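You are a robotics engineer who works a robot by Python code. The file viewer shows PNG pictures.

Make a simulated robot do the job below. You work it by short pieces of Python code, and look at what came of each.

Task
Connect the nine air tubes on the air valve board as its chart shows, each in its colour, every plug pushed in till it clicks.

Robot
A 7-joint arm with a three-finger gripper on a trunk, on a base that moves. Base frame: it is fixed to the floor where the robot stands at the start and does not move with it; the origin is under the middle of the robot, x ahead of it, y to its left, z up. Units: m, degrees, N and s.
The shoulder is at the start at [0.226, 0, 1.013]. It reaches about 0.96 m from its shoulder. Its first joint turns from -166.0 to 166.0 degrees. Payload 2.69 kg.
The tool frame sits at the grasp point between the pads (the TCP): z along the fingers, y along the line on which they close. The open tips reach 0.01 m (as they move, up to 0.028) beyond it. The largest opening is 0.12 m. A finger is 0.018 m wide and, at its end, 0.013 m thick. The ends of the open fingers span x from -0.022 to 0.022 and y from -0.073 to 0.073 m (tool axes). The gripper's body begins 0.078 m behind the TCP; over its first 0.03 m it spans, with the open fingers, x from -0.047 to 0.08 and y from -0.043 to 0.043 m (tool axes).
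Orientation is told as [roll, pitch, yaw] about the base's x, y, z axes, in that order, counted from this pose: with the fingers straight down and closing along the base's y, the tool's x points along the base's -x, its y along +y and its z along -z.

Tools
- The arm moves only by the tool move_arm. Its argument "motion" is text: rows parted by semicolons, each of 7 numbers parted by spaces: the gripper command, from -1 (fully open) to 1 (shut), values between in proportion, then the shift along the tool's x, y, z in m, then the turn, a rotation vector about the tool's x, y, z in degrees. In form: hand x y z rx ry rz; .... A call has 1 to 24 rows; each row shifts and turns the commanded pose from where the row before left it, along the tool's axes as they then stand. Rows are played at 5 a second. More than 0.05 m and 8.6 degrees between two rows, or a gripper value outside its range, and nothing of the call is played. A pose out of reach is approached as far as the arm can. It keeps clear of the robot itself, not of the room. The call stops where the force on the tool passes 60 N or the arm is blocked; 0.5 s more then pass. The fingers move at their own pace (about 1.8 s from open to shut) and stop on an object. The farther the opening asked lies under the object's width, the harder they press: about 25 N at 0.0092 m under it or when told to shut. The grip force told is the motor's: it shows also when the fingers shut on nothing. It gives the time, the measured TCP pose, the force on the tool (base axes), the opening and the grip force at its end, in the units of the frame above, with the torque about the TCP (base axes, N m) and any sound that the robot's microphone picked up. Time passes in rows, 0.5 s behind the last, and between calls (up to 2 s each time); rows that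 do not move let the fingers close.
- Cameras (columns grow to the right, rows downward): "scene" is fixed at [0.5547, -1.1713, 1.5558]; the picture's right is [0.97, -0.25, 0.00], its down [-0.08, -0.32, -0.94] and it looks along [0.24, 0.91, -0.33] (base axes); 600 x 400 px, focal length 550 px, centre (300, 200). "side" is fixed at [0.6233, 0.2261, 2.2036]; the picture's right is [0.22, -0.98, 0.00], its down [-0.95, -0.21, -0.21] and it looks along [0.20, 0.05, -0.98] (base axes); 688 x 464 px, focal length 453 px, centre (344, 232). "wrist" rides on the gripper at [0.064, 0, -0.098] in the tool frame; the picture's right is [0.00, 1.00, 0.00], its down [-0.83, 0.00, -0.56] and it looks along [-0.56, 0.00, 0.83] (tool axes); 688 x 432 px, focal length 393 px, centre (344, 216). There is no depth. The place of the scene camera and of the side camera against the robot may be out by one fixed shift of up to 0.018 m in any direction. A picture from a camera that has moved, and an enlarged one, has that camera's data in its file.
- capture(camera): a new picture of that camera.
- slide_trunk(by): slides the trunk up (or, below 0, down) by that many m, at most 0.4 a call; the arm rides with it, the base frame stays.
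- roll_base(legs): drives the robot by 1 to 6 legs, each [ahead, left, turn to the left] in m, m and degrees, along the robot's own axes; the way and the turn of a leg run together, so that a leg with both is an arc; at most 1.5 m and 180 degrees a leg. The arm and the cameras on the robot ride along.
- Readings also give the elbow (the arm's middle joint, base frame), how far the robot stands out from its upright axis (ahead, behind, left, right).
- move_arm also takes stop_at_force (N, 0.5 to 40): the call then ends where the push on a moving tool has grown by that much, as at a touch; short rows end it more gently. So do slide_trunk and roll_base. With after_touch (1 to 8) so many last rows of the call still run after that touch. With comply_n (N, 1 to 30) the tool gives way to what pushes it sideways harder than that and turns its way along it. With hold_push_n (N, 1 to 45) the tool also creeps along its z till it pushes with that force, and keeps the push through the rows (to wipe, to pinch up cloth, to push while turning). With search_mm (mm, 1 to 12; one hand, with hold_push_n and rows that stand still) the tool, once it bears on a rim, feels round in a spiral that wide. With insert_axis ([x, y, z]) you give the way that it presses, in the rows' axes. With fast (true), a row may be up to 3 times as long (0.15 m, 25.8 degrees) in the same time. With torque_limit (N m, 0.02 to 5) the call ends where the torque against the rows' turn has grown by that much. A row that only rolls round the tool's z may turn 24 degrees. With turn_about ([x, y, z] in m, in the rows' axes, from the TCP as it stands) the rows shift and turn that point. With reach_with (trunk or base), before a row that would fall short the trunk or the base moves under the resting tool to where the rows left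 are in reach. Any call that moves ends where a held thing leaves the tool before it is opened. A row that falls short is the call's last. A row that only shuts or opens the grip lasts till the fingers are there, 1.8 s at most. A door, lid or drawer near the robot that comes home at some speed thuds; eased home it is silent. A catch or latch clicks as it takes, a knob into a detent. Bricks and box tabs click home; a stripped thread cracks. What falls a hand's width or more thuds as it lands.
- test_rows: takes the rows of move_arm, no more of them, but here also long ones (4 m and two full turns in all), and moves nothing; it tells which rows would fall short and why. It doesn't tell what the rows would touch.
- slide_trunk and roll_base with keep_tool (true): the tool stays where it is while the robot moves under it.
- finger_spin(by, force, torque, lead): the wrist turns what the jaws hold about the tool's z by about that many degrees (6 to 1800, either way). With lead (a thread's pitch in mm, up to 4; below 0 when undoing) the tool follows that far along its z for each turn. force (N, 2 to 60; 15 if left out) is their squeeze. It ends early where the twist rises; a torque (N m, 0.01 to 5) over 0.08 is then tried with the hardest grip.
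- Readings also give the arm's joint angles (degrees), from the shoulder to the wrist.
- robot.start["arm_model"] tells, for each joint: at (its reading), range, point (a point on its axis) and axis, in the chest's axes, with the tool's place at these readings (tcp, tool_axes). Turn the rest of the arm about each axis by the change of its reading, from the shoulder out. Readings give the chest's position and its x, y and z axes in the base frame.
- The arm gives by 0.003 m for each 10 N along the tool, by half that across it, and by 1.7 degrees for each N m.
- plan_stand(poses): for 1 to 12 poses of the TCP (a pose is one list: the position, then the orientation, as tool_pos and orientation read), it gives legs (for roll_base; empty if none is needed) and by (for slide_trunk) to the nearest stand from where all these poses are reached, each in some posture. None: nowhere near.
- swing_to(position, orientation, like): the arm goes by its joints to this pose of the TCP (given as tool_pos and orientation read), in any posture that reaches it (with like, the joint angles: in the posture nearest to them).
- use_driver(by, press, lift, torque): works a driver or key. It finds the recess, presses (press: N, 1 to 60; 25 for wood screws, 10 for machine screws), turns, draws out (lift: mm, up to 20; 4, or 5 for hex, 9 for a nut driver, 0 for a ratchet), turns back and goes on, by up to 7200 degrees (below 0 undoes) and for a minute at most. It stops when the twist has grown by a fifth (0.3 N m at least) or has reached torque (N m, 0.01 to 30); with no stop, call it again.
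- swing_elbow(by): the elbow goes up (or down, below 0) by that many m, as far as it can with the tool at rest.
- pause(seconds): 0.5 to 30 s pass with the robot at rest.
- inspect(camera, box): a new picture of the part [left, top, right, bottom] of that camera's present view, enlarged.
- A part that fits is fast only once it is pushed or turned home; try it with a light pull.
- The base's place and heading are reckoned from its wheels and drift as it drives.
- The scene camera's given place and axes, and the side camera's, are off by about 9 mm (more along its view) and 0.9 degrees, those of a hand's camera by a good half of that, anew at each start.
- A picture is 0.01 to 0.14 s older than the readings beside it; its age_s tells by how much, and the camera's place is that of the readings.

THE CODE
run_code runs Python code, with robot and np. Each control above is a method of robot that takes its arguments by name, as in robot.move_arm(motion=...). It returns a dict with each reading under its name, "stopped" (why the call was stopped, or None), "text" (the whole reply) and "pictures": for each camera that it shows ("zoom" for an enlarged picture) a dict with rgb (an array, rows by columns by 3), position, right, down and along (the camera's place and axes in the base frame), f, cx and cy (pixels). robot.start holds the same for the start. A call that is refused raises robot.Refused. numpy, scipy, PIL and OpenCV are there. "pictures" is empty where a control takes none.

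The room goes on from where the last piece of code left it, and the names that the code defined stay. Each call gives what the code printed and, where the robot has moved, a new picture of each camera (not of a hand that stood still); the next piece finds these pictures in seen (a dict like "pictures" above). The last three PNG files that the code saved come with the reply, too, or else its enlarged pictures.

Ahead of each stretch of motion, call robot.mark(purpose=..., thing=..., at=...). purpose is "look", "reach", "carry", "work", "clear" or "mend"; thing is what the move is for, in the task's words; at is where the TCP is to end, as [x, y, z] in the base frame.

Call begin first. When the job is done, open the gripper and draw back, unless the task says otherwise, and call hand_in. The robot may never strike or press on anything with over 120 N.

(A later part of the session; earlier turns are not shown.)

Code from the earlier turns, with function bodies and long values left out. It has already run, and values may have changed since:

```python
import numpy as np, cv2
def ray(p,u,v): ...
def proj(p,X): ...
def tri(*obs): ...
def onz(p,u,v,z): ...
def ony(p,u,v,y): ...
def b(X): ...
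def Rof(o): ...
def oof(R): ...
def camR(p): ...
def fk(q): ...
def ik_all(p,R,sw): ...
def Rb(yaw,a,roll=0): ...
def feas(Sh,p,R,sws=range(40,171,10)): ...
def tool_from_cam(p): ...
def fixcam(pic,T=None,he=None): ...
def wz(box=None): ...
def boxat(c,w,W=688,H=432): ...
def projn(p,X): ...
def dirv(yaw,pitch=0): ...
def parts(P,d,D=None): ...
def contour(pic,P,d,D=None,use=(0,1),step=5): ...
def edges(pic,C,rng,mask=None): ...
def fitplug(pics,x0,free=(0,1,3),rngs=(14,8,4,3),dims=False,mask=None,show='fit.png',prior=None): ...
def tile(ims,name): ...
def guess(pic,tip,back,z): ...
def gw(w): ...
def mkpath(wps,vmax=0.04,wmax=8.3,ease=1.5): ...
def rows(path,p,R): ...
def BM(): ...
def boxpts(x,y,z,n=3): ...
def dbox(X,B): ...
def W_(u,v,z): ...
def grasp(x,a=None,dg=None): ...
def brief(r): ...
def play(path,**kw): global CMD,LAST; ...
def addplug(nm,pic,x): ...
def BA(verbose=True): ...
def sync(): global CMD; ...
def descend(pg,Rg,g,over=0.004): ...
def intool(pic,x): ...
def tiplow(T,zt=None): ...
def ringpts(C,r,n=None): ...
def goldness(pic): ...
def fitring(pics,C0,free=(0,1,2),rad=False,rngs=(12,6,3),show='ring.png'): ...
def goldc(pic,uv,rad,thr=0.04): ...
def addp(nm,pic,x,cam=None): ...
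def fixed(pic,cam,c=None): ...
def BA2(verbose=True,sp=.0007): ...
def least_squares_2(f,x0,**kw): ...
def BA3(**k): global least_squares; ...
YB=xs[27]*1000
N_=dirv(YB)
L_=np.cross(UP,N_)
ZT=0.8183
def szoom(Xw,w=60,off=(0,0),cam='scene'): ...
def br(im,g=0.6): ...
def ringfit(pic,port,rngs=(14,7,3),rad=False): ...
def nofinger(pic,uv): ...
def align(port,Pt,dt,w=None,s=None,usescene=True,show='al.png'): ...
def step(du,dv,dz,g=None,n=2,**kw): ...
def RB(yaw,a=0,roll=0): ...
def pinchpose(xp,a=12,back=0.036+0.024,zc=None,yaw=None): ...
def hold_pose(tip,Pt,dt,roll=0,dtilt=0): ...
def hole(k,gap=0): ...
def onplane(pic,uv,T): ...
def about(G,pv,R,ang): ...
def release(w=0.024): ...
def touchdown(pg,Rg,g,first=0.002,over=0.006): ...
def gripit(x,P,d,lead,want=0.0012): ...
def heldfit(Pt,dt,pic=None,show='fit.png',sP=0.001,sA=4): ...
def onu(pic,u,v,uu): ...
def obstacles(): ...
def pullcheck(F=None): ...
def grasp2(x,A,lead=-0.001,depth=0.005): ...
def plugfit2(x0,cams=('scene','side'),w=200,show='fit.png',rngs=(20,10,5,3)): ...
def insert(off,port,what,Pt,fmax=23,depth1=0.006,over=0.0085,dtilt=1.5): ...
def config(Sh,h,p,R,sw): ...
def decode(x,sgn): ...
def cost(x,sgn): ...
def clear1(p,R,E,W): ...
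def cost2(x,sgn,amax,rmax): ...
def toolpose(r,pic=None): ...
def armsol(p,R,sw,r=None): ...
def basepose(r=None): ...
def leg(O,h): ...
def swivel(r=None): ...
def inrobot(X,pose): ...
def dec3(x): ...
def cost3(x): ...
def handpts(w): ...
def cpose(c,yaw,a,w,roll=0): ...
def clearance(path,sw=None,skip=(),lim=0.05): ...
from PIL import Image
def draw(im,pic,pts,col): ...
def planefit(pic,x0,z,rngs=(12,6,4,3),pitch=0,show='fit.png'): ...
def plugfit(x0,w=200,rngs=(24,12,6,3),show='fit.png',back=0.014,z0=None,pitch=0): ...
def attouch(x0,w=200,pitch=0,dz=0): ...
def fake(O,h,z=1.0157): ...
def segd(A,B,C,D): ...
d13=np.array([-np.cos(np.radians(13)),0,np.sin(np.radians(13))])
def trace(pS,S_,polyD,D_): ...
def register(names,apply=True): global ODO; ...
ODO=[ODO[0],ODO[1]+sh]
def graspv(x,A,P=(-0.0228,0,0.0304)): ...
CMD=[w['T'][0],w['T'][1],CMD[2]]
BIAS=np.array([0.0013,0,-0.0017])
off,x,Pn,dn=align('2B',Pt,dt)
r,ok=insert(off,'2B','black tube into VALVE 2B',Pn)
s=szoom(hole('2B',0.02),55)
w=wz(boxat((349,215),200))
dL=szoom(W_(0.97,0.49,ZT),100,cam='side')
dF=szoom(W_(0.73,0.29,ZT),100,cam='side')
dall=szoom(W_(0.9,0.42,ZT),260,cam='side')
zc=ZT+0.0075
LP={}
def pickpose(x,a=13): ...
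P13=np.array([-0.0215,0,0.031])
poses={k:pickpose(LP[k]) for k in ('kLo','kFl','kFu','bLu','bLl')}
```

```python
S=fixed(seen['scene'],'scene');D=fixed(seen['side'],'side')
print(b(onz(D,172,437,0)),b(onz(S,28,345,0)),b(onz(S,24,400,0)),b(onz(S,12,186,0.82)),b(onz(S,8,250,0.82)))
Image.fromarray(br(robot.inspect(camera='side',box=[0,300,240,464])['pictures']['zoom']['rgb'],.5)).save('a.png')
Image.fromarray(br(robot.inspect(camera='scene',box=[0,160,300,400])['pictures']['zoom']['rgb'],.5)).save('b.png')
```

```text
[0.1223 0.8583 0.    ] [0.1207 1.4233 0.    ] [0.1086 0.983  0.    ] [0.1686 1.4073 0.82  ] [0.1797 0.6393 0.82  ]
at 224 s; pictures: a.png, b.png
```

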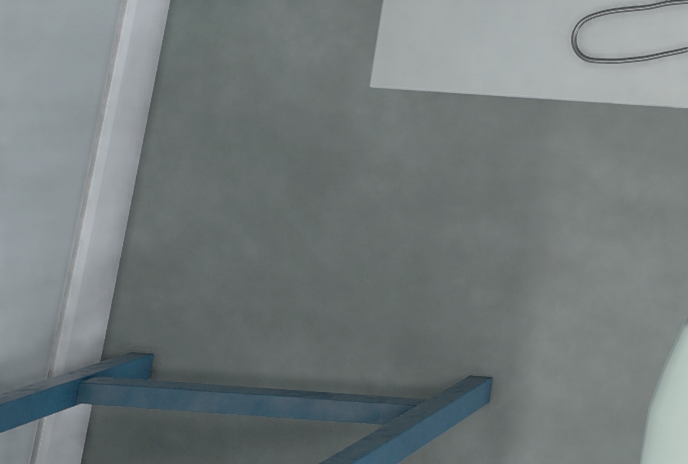

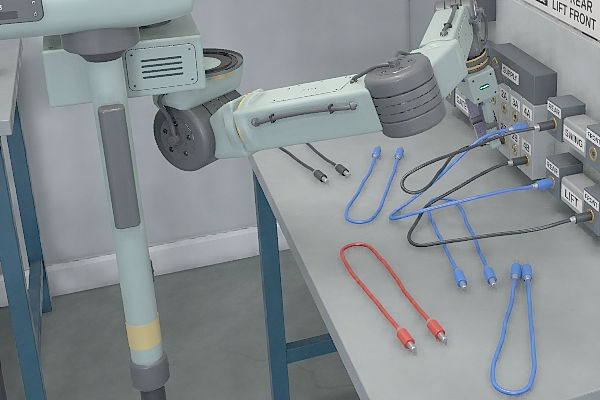

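```python
sync();p0,Rr=CMD[:2];g=gw(0.028)
robot.mark(purpose='clear',thing='black tube plug in VALVE 2B',at=list(map(float,p0+[0,0,0.05]-0.025*N_)))
release(0.025)
xk=LP['kLo'];pg,Rg,_,_,_=grasp2(xk,13,lead=-0.0009)
path=mkpath([tuple(CMD),(p0+[0,0,0.02]-0.007*N_,Rr,gw(0.025)),(p0+[0,0,0.045]-0.025*N_+0.005*L_,Rr,g),(W_(0.92,0.25,0.98),RB(-60,13),g)],vmax=0.04,ease=2)
clearance(path,lim=0.03)
play(path)
robot.mark(purpose='reach',thing='black tube plug',at=list(map(float,pg)))
lg=leg((0.12,0.18),18);print(lg)
r=robot.roll_base(legs=[lg]);LAST=r;brief(r);sync();print(basepose(),b(CMD[0]),oof(CMD[1]),swivel())
path=mkpath([tuple(CMD),(pg+[0,0,0.08]-0.02*N_,RB(-110,13),g),(pg+[0,0,0.035],Rg,g)],vmax=0.04,ease=2)
clearance(path+[(pg,Rg,g)],lim=0.08)
print(robot.test_rows(motion=';'.join(rows(path+[(pg,Rg,g)],*CMD[:2])))['text'])
```

```text
t 224.8 pos [0.9554, 0.3321, 0.9015] ori [0.1, -15.2, 8.9] F [0.7, 0.3, -1.2] w 0.0252 gf 0.1 stop None
    mean force: [0.09, 0.5, -0.8]
    joint angles: [50.8, 105.4, -82.6, 112.1, 93.6, -83.8, 62.8]
    joints allow a turn about the tool's z of: [110.0, -230.0]
    stops so far: 1
    meas-cmd mm [ 0.9 -0.7  0.5] deg [ 0.08  0.04 -0.04]
grasp: hand tilt 13.0 P [-0.0204  0.      0.0313] overlap 2.9 tip over table mm 0.7 touch True
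clear {'fing': (0.004, 'valve', 0), 'link': (0.017, 'valve', 0), 'body': (0.026, 'valve', 0), 'box': (0.008, 'valve', 0)}
q min [  35.  106.  -82.  108.   94. -107.   63.] max [ 52. 111. -73. 115. 105. -84. 135.]
t 227.3 pos [0.8673, 0.3925, 0.9822] ori [0.1, -13.2, -51.6] F [-0.1, -0.7, 0.2] w 0.0284 gf 0.0 stop None
    joint angles: [36.2, 116.2, -77.9, 108.0, 109.1, -101.7, 134.4]
    joints allow a turn about the tool's z of: [40.0, -310.0]
    stops so far: 1
    meas-cmd mm [-1.5 -2.   2.2] deg [-0.1  -0.2  -0.63]
[-0.1357420779264712, 0.081374013575504, 18.340645176221727]
t 229.0 pos [0.6089, 0.6167, 0.981] ori [0.2, -13.2, -33.0] F [-0.2, 0.1, 0.7] w 0.0284 gf 0.2 stop None
    joint angles: [36.2, 116.2, -77.8, 108.1, 109.1, -101.7, 134.3]
    stops so far: 1
(array([0.1192, 0.1808]), np.float64(18.06748051495351)) [0.6977 0.511  0.9808] [  0.13   -13.1897 -32.8434] 105.67753427561429
clear {'fing': (0.057, 'rodLlo', 12), 'link': (0.049, 'rodLlo', 12), 'body': (0.039, 'rodLhi', 11), 'box': (0.069, 'cylLhi', 12), 'cam': (0.057, 'rodLhi', 11), 'neck': (0.042, 'rodLhi', 11), 'fore': (0.059, 'reg', 12), 'j6': (0.036, 'reg', 11)}
q min [   6.  100. -104.   27.  103. -108.  135.] max [  35.  116.  -79.  106.  109. -102.  164.]
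every row is in reach
at 229 s; pictures: scene, wrist, side
```

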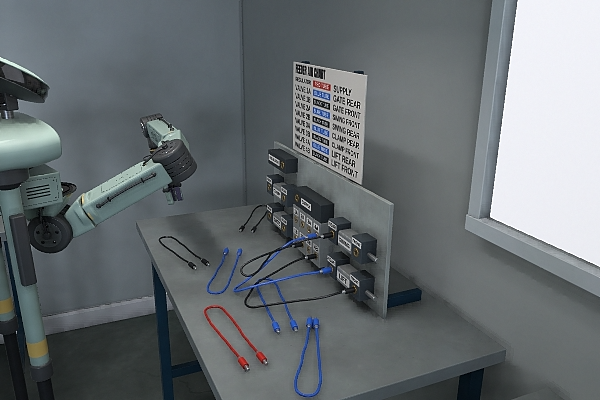

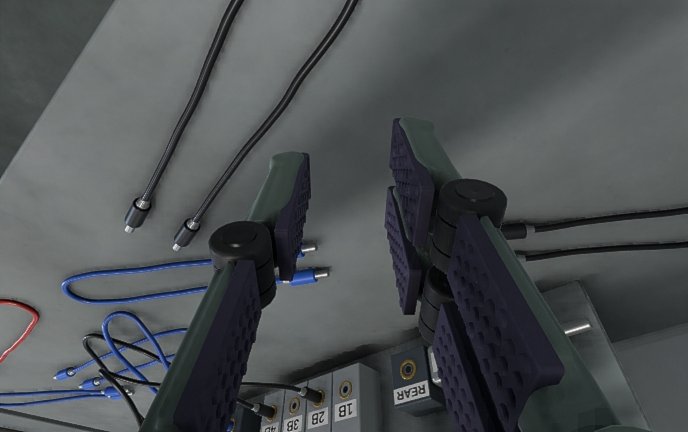

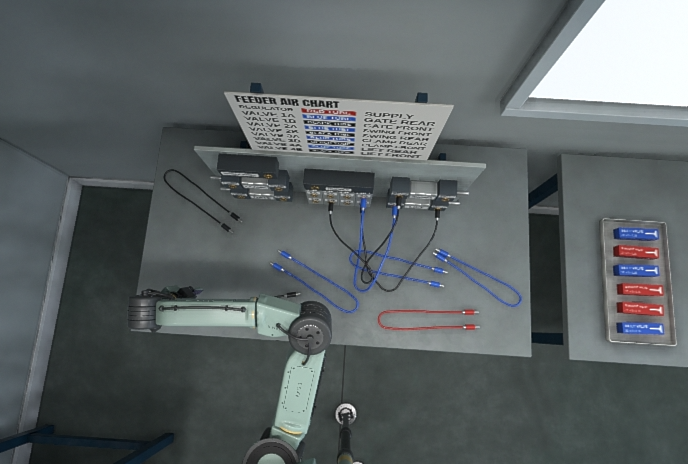

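```python
th,m,t=register(['gateR','1B'])
sh=(t-m);sh[2]=0
if np.linalg.norm(sh)<0.01:
    ODO=[ODO[0],ODO[1]+sh];sync()
path=mkpath([tuple(CMD),(pg+[0,0,0.08]-0.02*N_,RB(-110,13),g),(pg+[0,0,0.035],Rg,g)],vmax=0.04,ease=2)
play(path);print(swivel())
x,pic=plugfit(xk)
```

```text
gateR on face [ 0.  -0.8 -1.1] on z [-2.4  0.7  0. ] 96 0.42
1B on face [-0.  -1.  -1.1] on z [-2.3  1.   0. ] 96 0.48
turn -0.05135154928762304 shift [ 2.3367 -0.8492  0.    ]
t 232.4 pos [0.8495, 0.6543, 0.8889] ori [0.1, -12.7, -114.3] F [0.9, 0.4, 0.3] w 0.0284 gf 0.1 stop None
    joint angles: [8.1, 101.4, -99.1, 30.7, 99.9, -107.4, 163.0]
    joints allow a turn about the tool's z of: [10.0, -330.0]
    stops so far: 1
    meas-cmd mm [ 0.5 -2.   2.2] deg [ 0.23 -0.21  0.02]
101.76466216318357
plug [0.9292 0.4874 0.8268] yaw -122.6 moved mm [ 0.1 -0.8  1. ] fit 0.59 0.72 edge 2.33
at 232 s; pictures: scene, wrist, side, reg.png, fit.png
```

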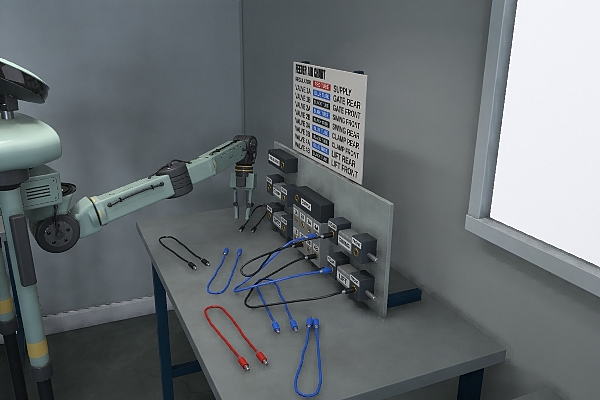

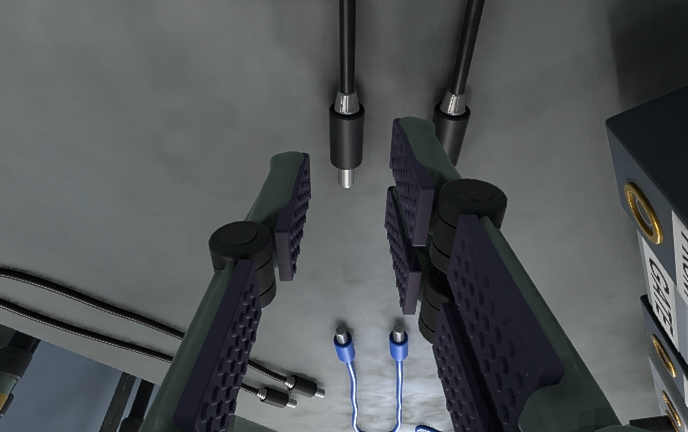

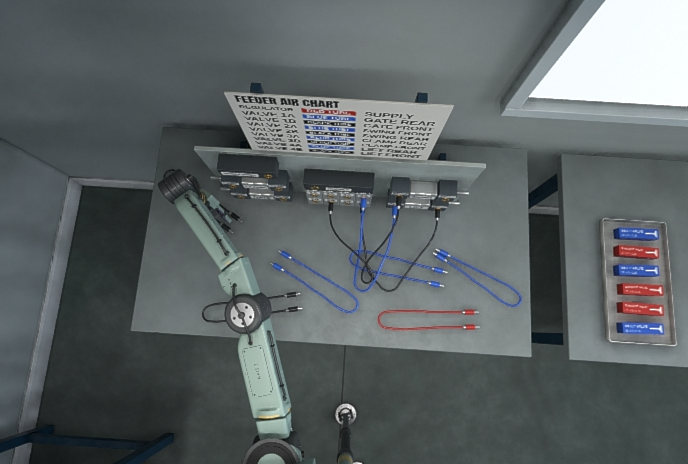

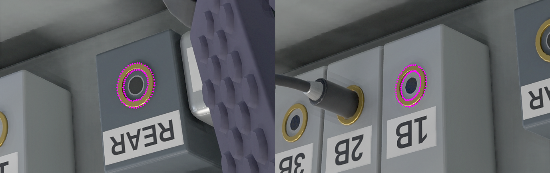

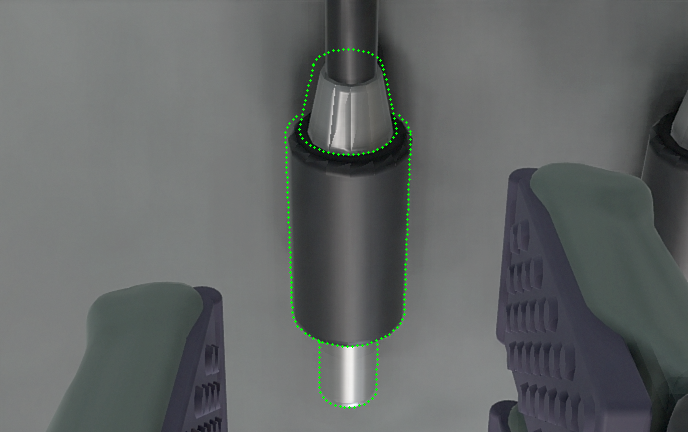

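```python
x[2]=ZT+0.0085
pg,Rg,_,_,_=grasp2(x-[0,0,0.001,0,0],13.3,lead=-0.0009)
CMD=[pic['T'][0],pic['T'][1],CMD[2]]
r=touchdown(pg,Rg,g,first=0.003)
res=attouch(x)
w=wz(boxat((350,200),200))
xc,e,g_=fitplug([w],res[0],free=(0,1,2,3,4),rngs=(8,5,3),mask=nofinger,show='fit2.png',prior=lambda z:[(z[4])/0.3]);print('vis',intool(w,xc),e,g_)
```

```text
grasp: hand tilt 13.3 P [-0.0204  0.      0.0315] overlap 2.9 tip over table mm 0.7 touch True
t 233.4 pos [0.8474, 0.6553, 0.8562] ori [0.2, -13.3, -113.8] F [-1.3, -0.3, 0.5] w 0.0284 gf 0.1 stop None
    joint angles: [9.4, 99.5, -101.4, 34.4, 101.0, -104.2, 164.7]
    joints allow a turn about the tool's z of: [10.0, -330.0]
    stops so far: 1
    meas-cmd mm [-1.5 -0.4 -0.1] deg [-0.08 -0.18 -0.22]
t 235.0 pos [0.8492, 0.655, 0.8517] ori [0.2, -13.3, -113.8] F [-0.8, 0.6, 0.0] w 0.0284 gf 0.6 stop stopped in row 6: the force on the tool changed by as much as was asked; the commanded pose now lies on the row's line, as far along as the tool got
    joint angles: [9.3, 99.1, -101.2, 34.2, 100.7, -104.0, 164.5]
    joints allow a turn about the tool's z of: [10.0, -330.0]
    stops so far: 1
    stopped in row 6: the force on the tool changed by as much as was asked; the commanded pose now lies on the row's line, as far along as the tool got
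plug [0.9295 0.4881 0.8262] yaw -122.9 moved mm [ 0.2  0.7 -0.6] fit 0.54 0.81 edge 2.27
table at 0.8187 in tool [-0.0198  0.0001  0.0306] [-0.9733 -0.0033  0.2294] lead mm -1.7 rear overlap 3.5
vis (array([-0.0225,  0.0002,  0.0342]), array([-0.9745, -0.0095,  0.2242])) 0.42200598981692 0.9801324503311258
at 235 s; pictures: scene, wrist, side, fit.png, fit2.png
```

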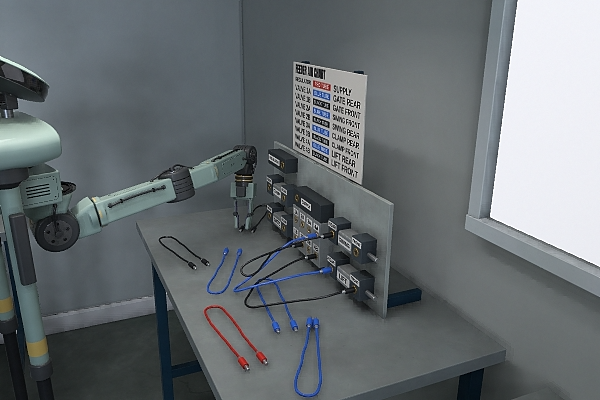

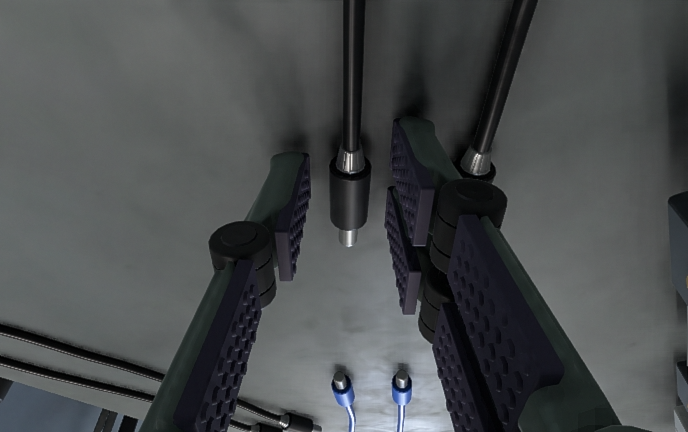

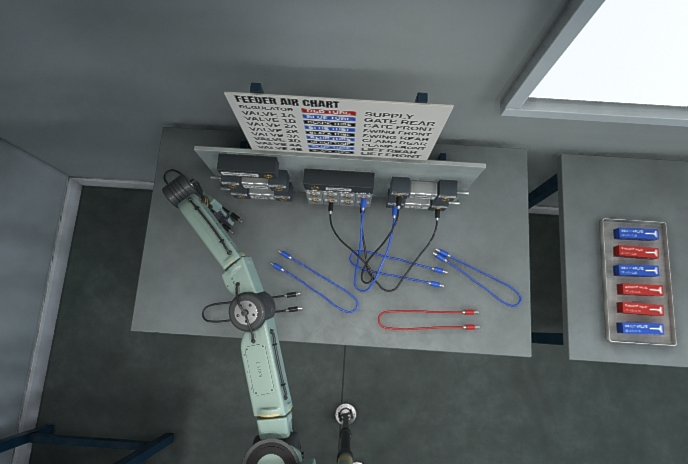

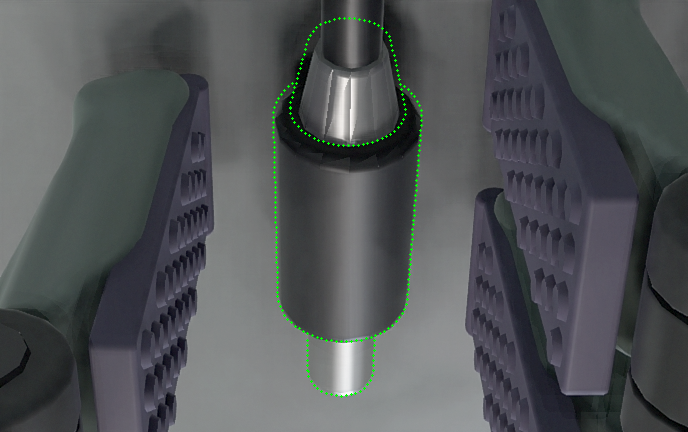

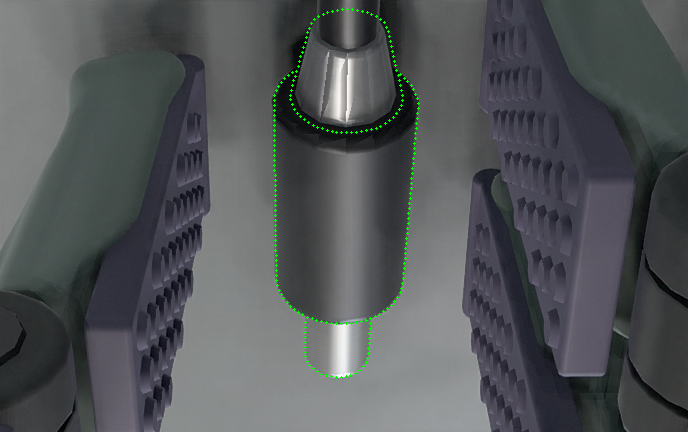

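```python
Pt,dt=gripit(*res,want=-0.0011)
Pv,dv,_=heldfit(np.array([-0.0228,0,0.034]),dt)
Pt=Pv+BIAS;Pt[1]=0
pH,RH=hold_pose(hole('1B',0.007),Pt,dt)
robot.mark(purpose='carry',thing='black tube plug',at=list(map(float,pH)))
p0,Rr,_=CMD
path=mkpath([tuple(CMD),(p0+[0,0,0.025]+0.008*dirv(res[0][3]),Rr,1),(W_(0.885,0.39,0.925),RB(-85,13.3),1),(W_(0.885,0.29,0.93),RB(-40,13.3),1)],vmax=0.018,wmax=7,ease=2)
clearance(path,lim=0.04);play(path)
Pv,dv,_=heldfit(Pv,dv,show='fit2.png')
Image.fromarray(br(szoom(W_(0.9,0.42,ZT),260,cam='side')['rgb'])).save('c.png')
```

```text
t 236.8 pos [0.8492, 0.6566, 0.8518] ori [-0.2, -13.2, -113.8] F [-0.1, -0.4, 1.7] w 0.0141 gf 24.9 stop None
    joint angles: [8.6, 98.8, -101.2, 32.5, 100.6, -104.3, 163.6]
    joints allow a turn about the tool's z of: [10.0, -330.0]
    stops so far: 1
    meas-cmd mm [0.3 0.3 0.3] deg [ 0.19  0.27 -0.19]
held: P [-0.0232 -0.      0.0339] d [-0.9725  0.0022  0.2327] tilt 13.5 rear [ 0.004  -0.0001  0.0274] fit 0.44 0.99
clear {'j6': (0.035, 'reg', 2)}
q min [  10.   99. -101.   35.   97. -106.   94.] max [ 61. 110. -87.  96. 102. -92. 165.]
t 240.7 pos [0.828, 0.4303, 0.9327] ori [-0.2, -13.2, -31.1] F [0.4, 1.1, 0.1] w 0.0145 gf 23.8 stop None
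    joint angles: [60.0, 108.1, -84.7, 95.6, 95.4, -94.6, 94.4]
    joints allow a turn about the tool's z of: [80.0, -260.0]
    stops so far: 1
    meas-cmd mm [2.5 1.3 2.7] deg [-0.12  0.19 -0.19]
held: P [-0.0231 -0.0002  0.0338] d [-0.9733 -0.0095  0.2293] tilt 13.3 rear [0.0041 0.0001 0.0274] fit 0.25 0.91
at 241 s; pictures: scene, wrist, side, fit.png, fit2.png, c.png
```

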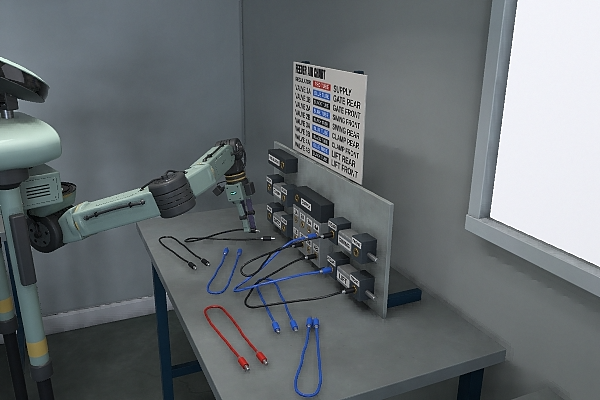

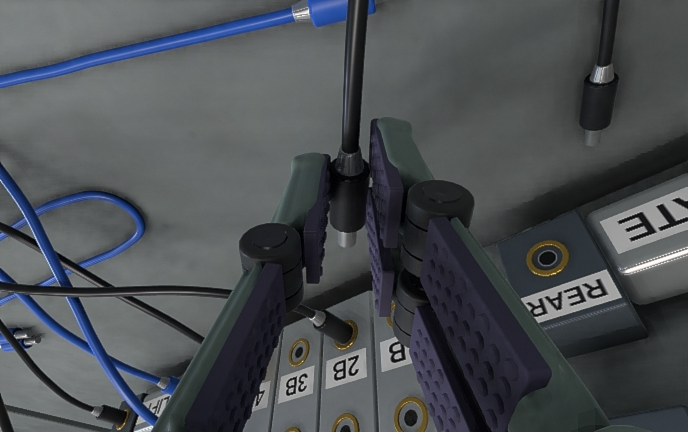

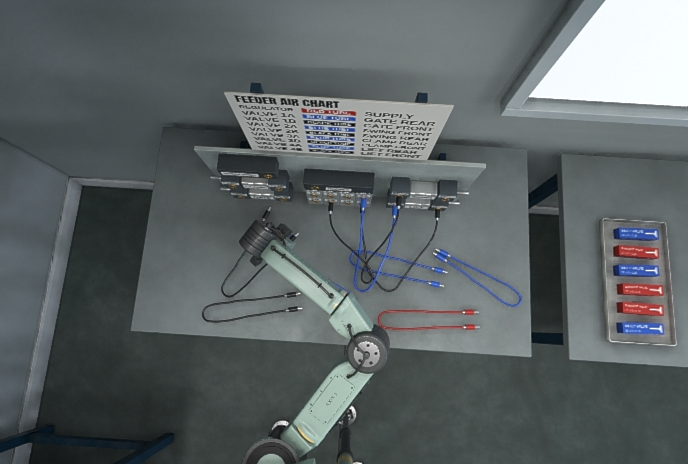

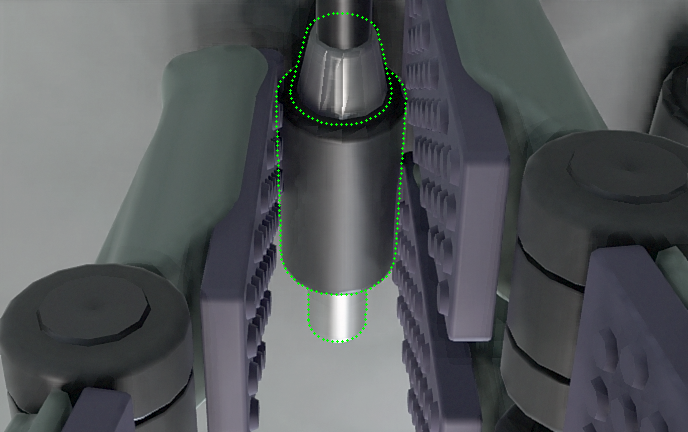

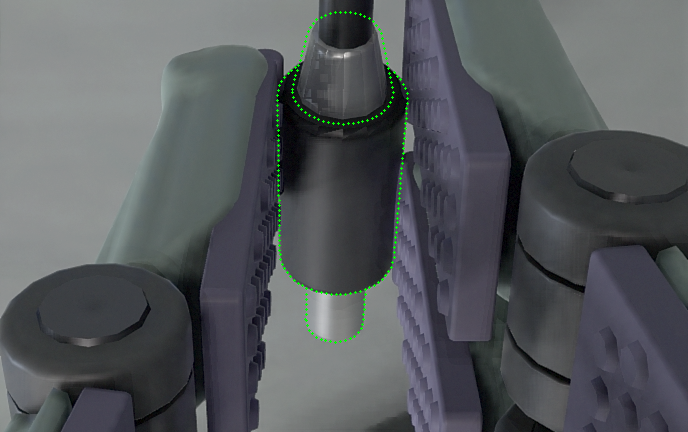

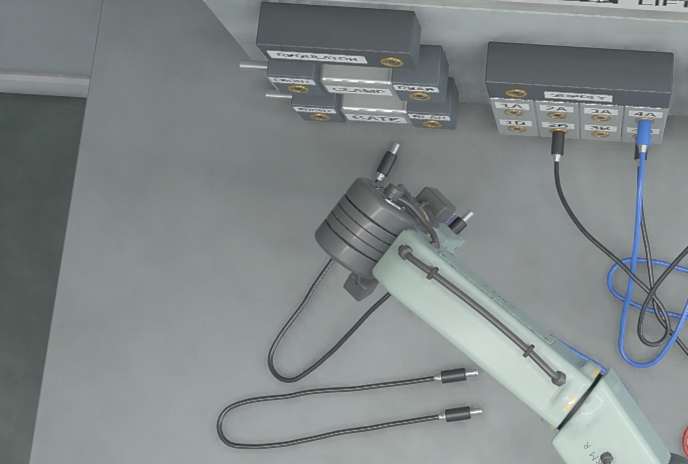

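```python
Pt=Pv+BIAS;Pt[1]=0;dt=np.array([dv[0],0,dv[2]]);pH,RH=hold_pose(hole('1B',0.007),Pt,dt)
path=mkpath([tuple(CMD),(W_(0.90,0.24,0.922),RB(3,13.3),1),(pH-0.03*N_+[0,0,0.003],RH,1),(pH,RH,1)],vmax=0.016,wmax=7,ease=2)
clearance(path,lim=0.03);play(path);print(swivel())
Pv,dv,_=heldfit(Pv,dv,show='fit2.png');Pt=Pv+BIAS;Pt[1]=0
off,x,Pn,dn=align('1B',Pt,dv)
off2,*_=align('1B',Pt,dv,usescene=False,show='al2.png')
```

```text
clear {'fing': (0.022, 'valve', 13), 'box': (0.023, 'valve', 13)}
q min [ 61. 105. -90.  80.  95. -94.  37.] max [ 70. 108. -84.  99.  99. -82.  93.]
t 244.1 pos [0.9254, 0.3775, 0.9049] ori [-0.2, -13.1, 8.9] F [0.8, -0.5, 0.3] w 0.0145 gf 25.1 stop None
    joint angles: [61.1, 99.8, -83.9, 79.3, 90.4, -87.5, 37.2]
    joints allow a turn about the tool's z of: [130.0, -200.0]
    stops so far: 1
    meas-cmd mm [ 0.8  0.2 -0. ] deg [-0.22  0.13 -0.19]
91.63508862214805
held: P [-0.0231 -0.0003  0.0338] d [-0.975  -0.009   0.2221] tilt 12.8 rear [ 0.0042 -0.0001  0.0276] fit 0.46 0.89
 ring off mm [-0.57 -0.87] 71 0.58
 ring off mm [ 0.74 -0.43] 60 0.48
tip - hole mm (in,left,up) [-6.89  0.75  0.64] yaw -0.3 pitch -0.2 fit 0.5 0.76 | held [-0.0215 -0.0004  0.0316] [-0.973  -0.0036  0.2307]
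 ring off mm [-0.57 -0.86] 71 0.54
tip - hole mm (in,left,up) [-3.94  0.76 -1.61] yaw -0.7 pitch 0.8 fit 0.47 0.97 | held [-0.0238 -0.0002  0.0348] [-0.9771 -0.0112  0.2124]
at 244 s; pictures: scene, wrist, side, fit2.png, al.png, al2.png
```

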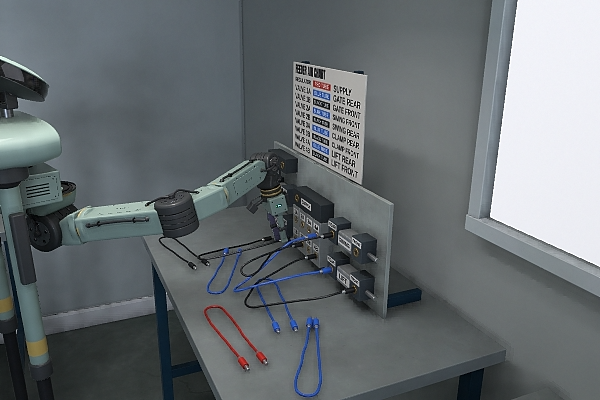

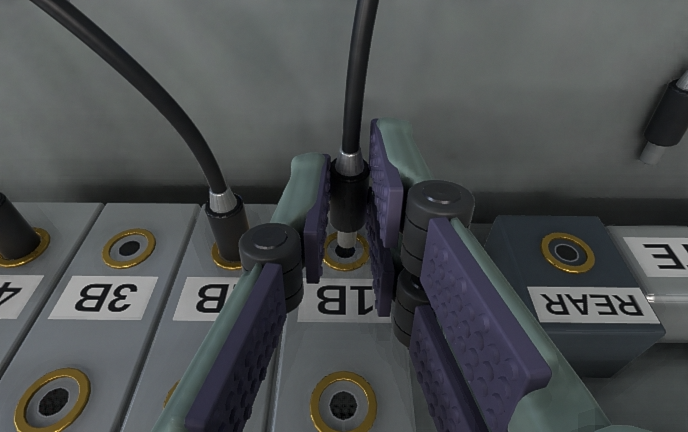

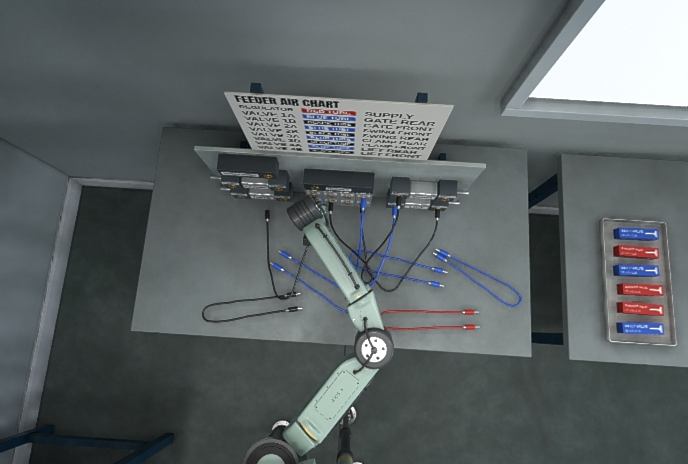

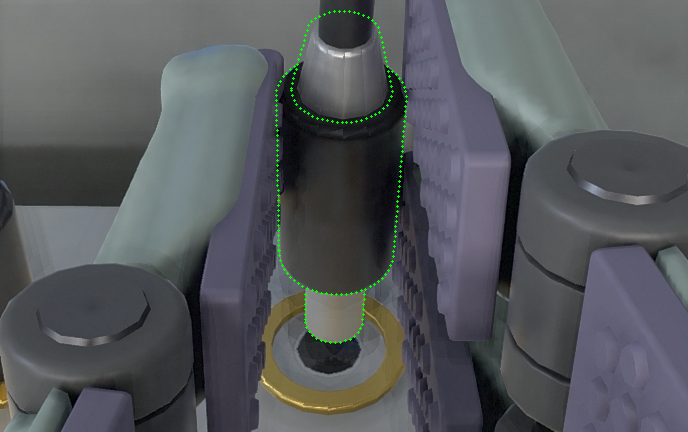

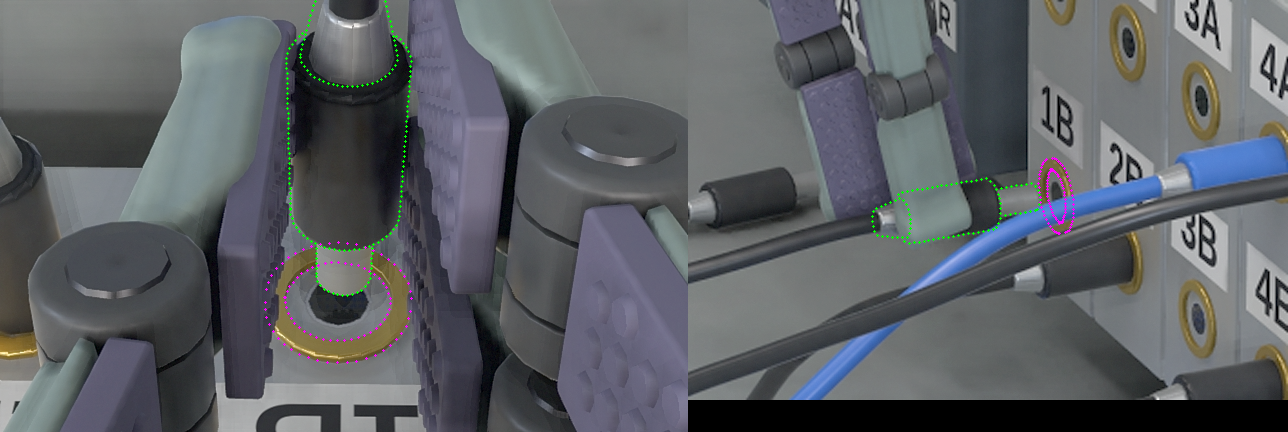

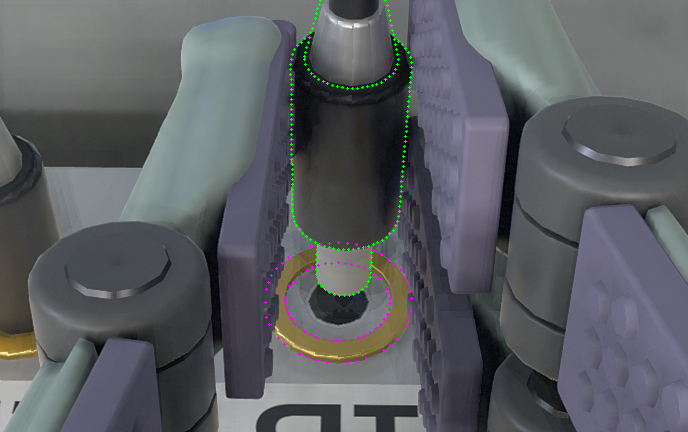

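```python
r,ok=insert(off,'1B','black tube into VALVE 1B',Pn)
print(ok)
if ok:
    r=pullcheck();print('pull',np.array(r['contact_force'])@N_)
s=szoom(hole('1B',0.02),55);w=wz(boxat((349,215),200));tile([br(w['rgb']),br(s['rgb'])],'a.png')
dq=szoom(W_(0.88,0.33,ZT),150,cam='side');Image.fromarray(br(dq['rgb'])).save('c.png')
```

```text
t 245.8 pos [0.9368, 0.3775, 0.9054] ori [-0.4, -12.9, 8.7] F [-3.6, -1.5, 1.1] w 0.0145 gf 24.9 stop None
    joint angles: [59.3, 99.6, -84.0, 76.0, 90.1, -87.8, 35.7]
    joints allow a turn about the tool's z of: [140.0, -200.0]
    stops so far: 1
    meas-cmd mm [-1.2 -1.9  1.6] deg [-0.15  0.17 -0.39]
t 247.7 pos [0.9454, 0.3794, 0.9048] ori [-0.2, -13.2, 8.7] F [-19.4, -5.1, 1.8] w 0.0138 gf 24.9 stop None
    joint angles: [57.9, 100.2, -85.2, 73.1, 90.8, -86.8, 34.3]
    joints allow a turn about the tool's z of: [140.0, -200.0]
    heard: snap
    stops so far: 1
    meas-cmd mm [-8.2 -2.5  1.8] deg [-0.14  1.38 -0.35]
went [0.0179 0.0019 0.0004] gap was 0.00689379830307501 torque [-0.1, 0.46, -0.02]
True
t 248.8 pos [0.9453, 0.3787, 0.9045] ori [-0.4, -14.9, 9.0] F [5.9, -0.3, 1.4] w 0.0138 gf 24.8 stop None
    mean force: [4.82, -1.22, 0.25]
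    joint angles: [59.4, 100.0, -84.8, 76.0, 89.6, -85.4, 35.6]
    joints allow a turn about the tool's z of: [130.0, -200.0]
    stops so far: 1
    meas-cmd mm [ 1.9 -1.6  1.5] deg [-0.07 -0.33 -0.1 ]
pull 5.779397247728135
at 249 s; pictures: scene, wrist, side, a.png, c.png
```

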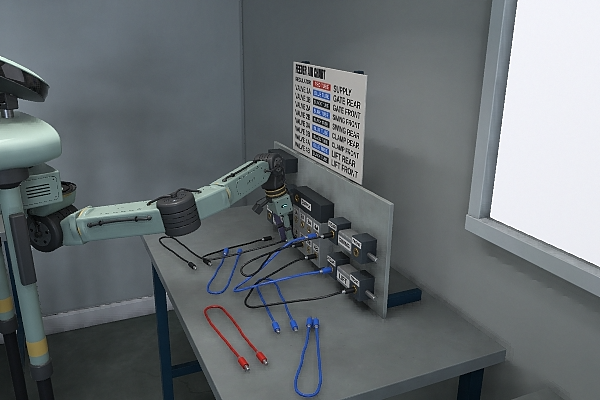

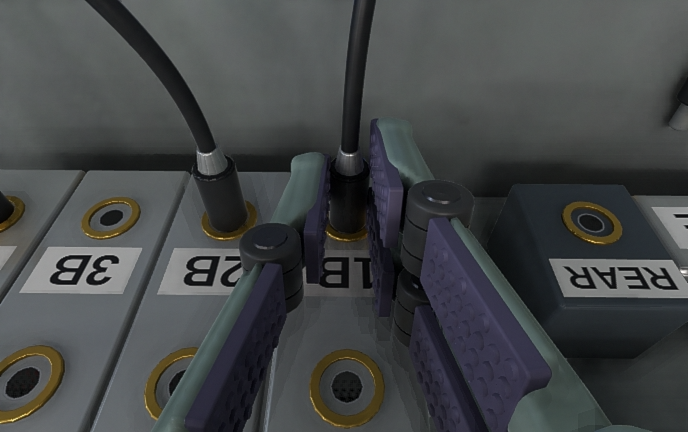

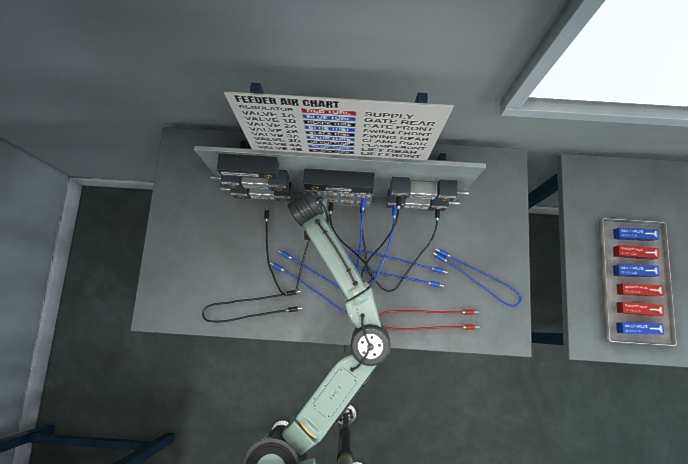

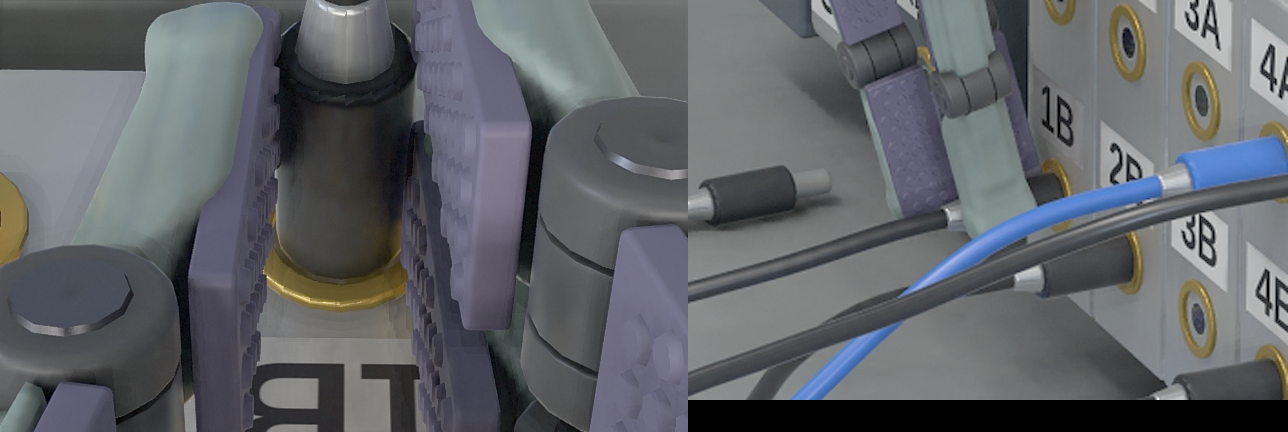

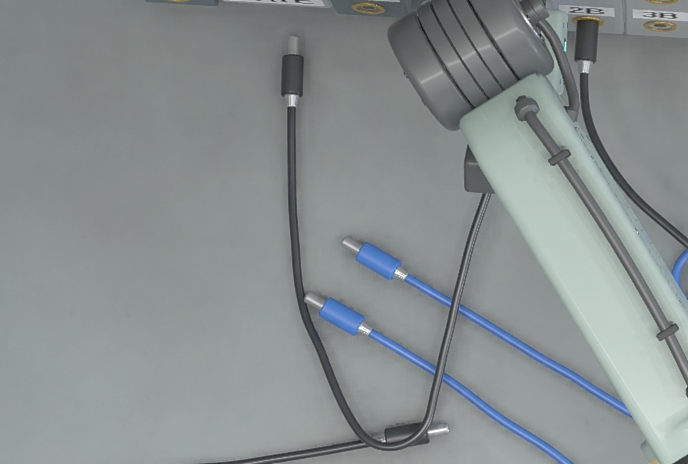

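```python
xq,e,g_=fitplug([dq],guess(dq,(294,37),(292,95),zc),free=(0,1,3),rngs=(8,5,3),show=None);xq=xq[:5];print(b(xq[:3]),xq[3]-YB,e,g_)
g=gw(0.028)
def leave(what,wp,pg,Rg,hov=0.035,w0=0.025,thing='plug',up=0.04,vmax=0.04,go=True,lim=0.02,g=gw(0.028)):
    sync();p0,Rr=CMD[:2];u=-Rr[:,2]
    robot.mark(purpose='clear',thing=what,at=list(map(float,p0+up*u-0.015*N_)))
    release(w0)
    path=mkpath([tuple(CMD),(p0+0.5*up*u-0.003*N_,Rr,gw(w0)),(p0+up*u-0.015*N_,Rr,g)]+wp+[(pg+[0,0,hov],Rg,g)],vmax=vmax,ease=2)
    clearance(path+[(pg,Rg,g)],lim=lim)
    robot.mark(purpose='reach',thing=thing,at=list(map(float,pg)))
    t=robot.test_rows(motion=';'.join(rows(path[:23],*CMD[:2])))['text']
    if 'every row is in reach' not in t: print(t);return path
    if go: play(path)
    return path
pg,Rg,_,_,_=grasp2(xq,13.3,lead=-0.0009)
path=leave('black tube plug in VALVE 1B',[(W_(0.955,0.31,0.94),RB(0,13.5),g)],pg,Rg,thing='black tube plug')
x,pic=plugfit(xq)
```

```text
[1.0003 0.378  0.8258] 3.9184074031087874 0.4749846262123093 0.9642857142857143
grasp: hand tilt 13.3 P [-0.0204  0.      0.0315] overlap 2.9 tip over table mm 0.7 touch True
t 249.8 pos [0.9454, 0.3788, 0.9046] ori [-0.4, -14.9, 9.0] F [0.2, 1.2, -0.7] w 0.0252 gf 0.0 stop None
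    mean force: [0.25, -0.08, -0.12]
    joint angles: [59.3, 100.0, -84.8, 75.9, 89.6, -85.4, 35.5]
    joints allow a turn about the tool's z of: [130.0, -200.0]
    stops so far: 1
    meas-cmd mm [ 0.2 -0.2  0.9] deg [-0.02  0.01 -0.08]
clear {'fing': (0.004, 'valve', 0), 'link': (0.017, 'valve', 0), 'box': (0.008, 'valve', 0)}
q min [ 46.  96. -88.  76.  86. -91.  36.] max [ 62. 103. -81.  84.  92. -85.  48.]
t 251.8 pos [0.8948, 0.5279, 0.8884] ori [0.0, -12.8, 13.0] F [0.4, 0.5, -0.2] w 0.0277 gf 0.1 stop None
    joint angles: [45.9, 99.5, -86.4, 78.4, 89.3, -86.5, 47.2]
    joints allow a turn about the tool's z of: [120.0, -210.0]
    stops so far: 1
    meas-cmd mm [-4.3 -0.1  1.6] deg [-0.11  0.49  0.03]
plug [0.9996 0.3764 0.8268] yaw 3.8 moved mm [-0.4 -1.7  1. ] fit 0.53 0.86 edge 1.96
at 252 s; pictures: scene, wrist, side, fit.png
```

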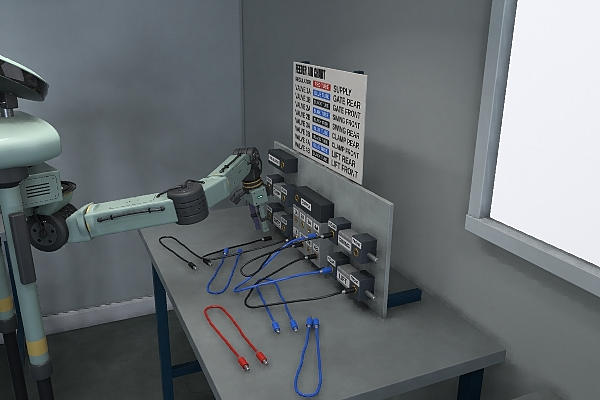

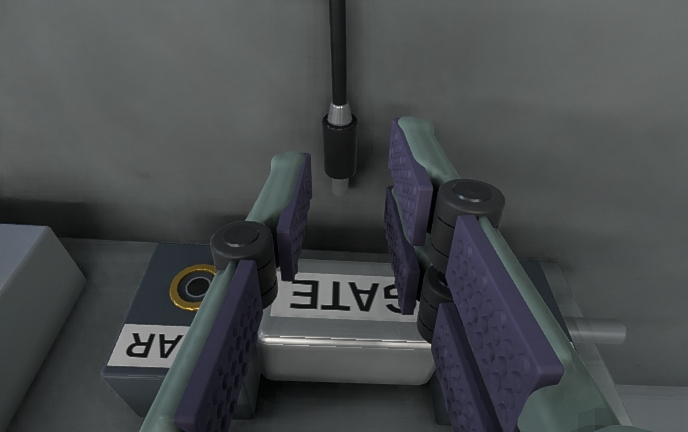

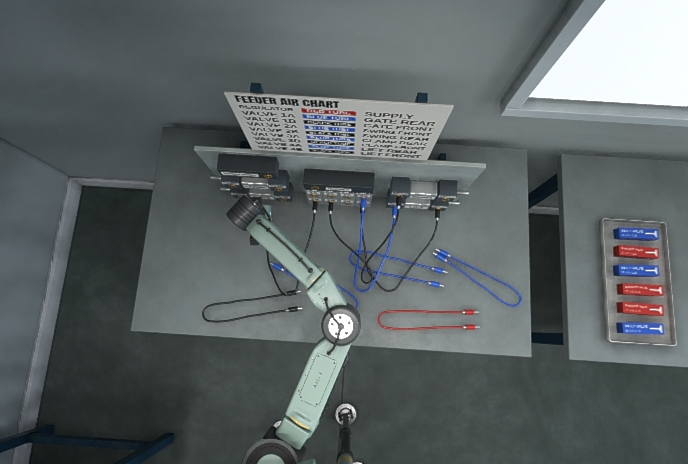

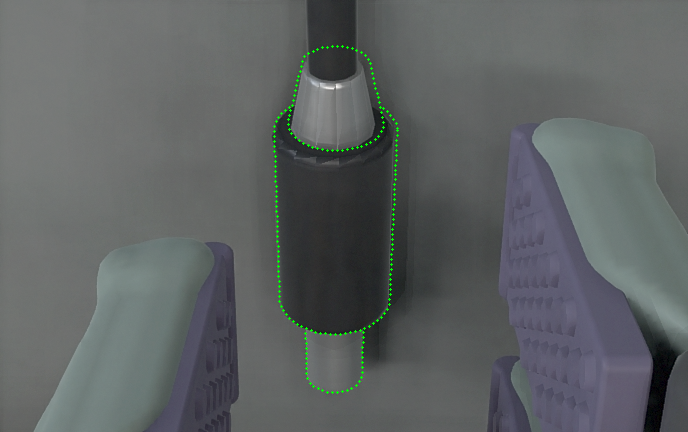

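```python
def down(x,pic,A=13.3,lead=-0.0003,g=gw(0.028)):
    global CMD
    xx=np.array(x,float);xx[2]=ZT+0.0075
    pg,Rg,_,_,_=grasp2(xx,A,lead=lead)
    CMD=[pic['T'][0],pic['T'][1],CMD[2]]
    r=touchdown(pg,Rg,g,first=0.003)
    res=attouch(x)
    w=wz(boxat((350,200),200))
    xc,e,g_=fitplug([w],res[0],free=(0,1,2,3,4),rngs=(8,5,3),mask=nofinger,show='fit2.png',prior=lambda z:[(z[4])/0.3]);print('vis',intool(w,xc),round(e,2),round(g_,2))
    return res
res=down(x,pic)
```

```text
grasp: hand tilt 13.3 P [-0.0209  0.      0.0317] overlap 2.3 tip over table mm 0.7 touch True
t 252.9 pos [0.9004, 0.5272, 0.8548] ori [0.3, -13.2, 12.6] F [0.6, -0.7, 0.4] w 0.0277 gf 0.1 stop None
    joint angles: [46.5, 97.6, -88.7, 79.1, 87.6, -83.5, 47.7]
    joints allow a turn about the tool's z of: [120.0, -220.0]
    stops so far: 1
    meas-cmd mm [ 2.3  1.  -1.5] deg [ 0.26  0.16 -0.2 ]
t 254.6 pos [0.8993, 0.5253, 0.8538] ori [0.3, -13.2, 12.6] F [-0.7, 0.1, 1.0] w 0.0273 gf 0.0 stop stopped in row 6: the force on the tool changed by as much as was asked; the commanded pose now lies on the row's line, as far along as the tool got
    joint angles: [46.5, 97.2, -88.8, 79.3, 87.3, -83.4, 47.8]
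    joints allow a turn about the tool's z of: [120.0, -220.0]
    stops so far: 1
    stopped in row 6: the force on the tool changed by as much as was asked; the commanded pose now lies on the row's line, as far along as the tool got
plug [0.9993 0.376  0.8275] yaw 4.4 moved mm [-0.2 -0.5  0.7] fit 0.48 0.83 edge 1.99
table at 0.82 in tool [-0.0199  0.0007  0.0306] [-0.9734  0.0128  0.2286] lead mm -1.58 rear overlap 3.37
vis (array([-0.0211,  0.0007,  0.0321]), array([-0.973 ,  0.013 ,  0.2304])) 0.42 0.84
at 255 s; pictures: scene, wrist, side, fit.png, fit2.png
```

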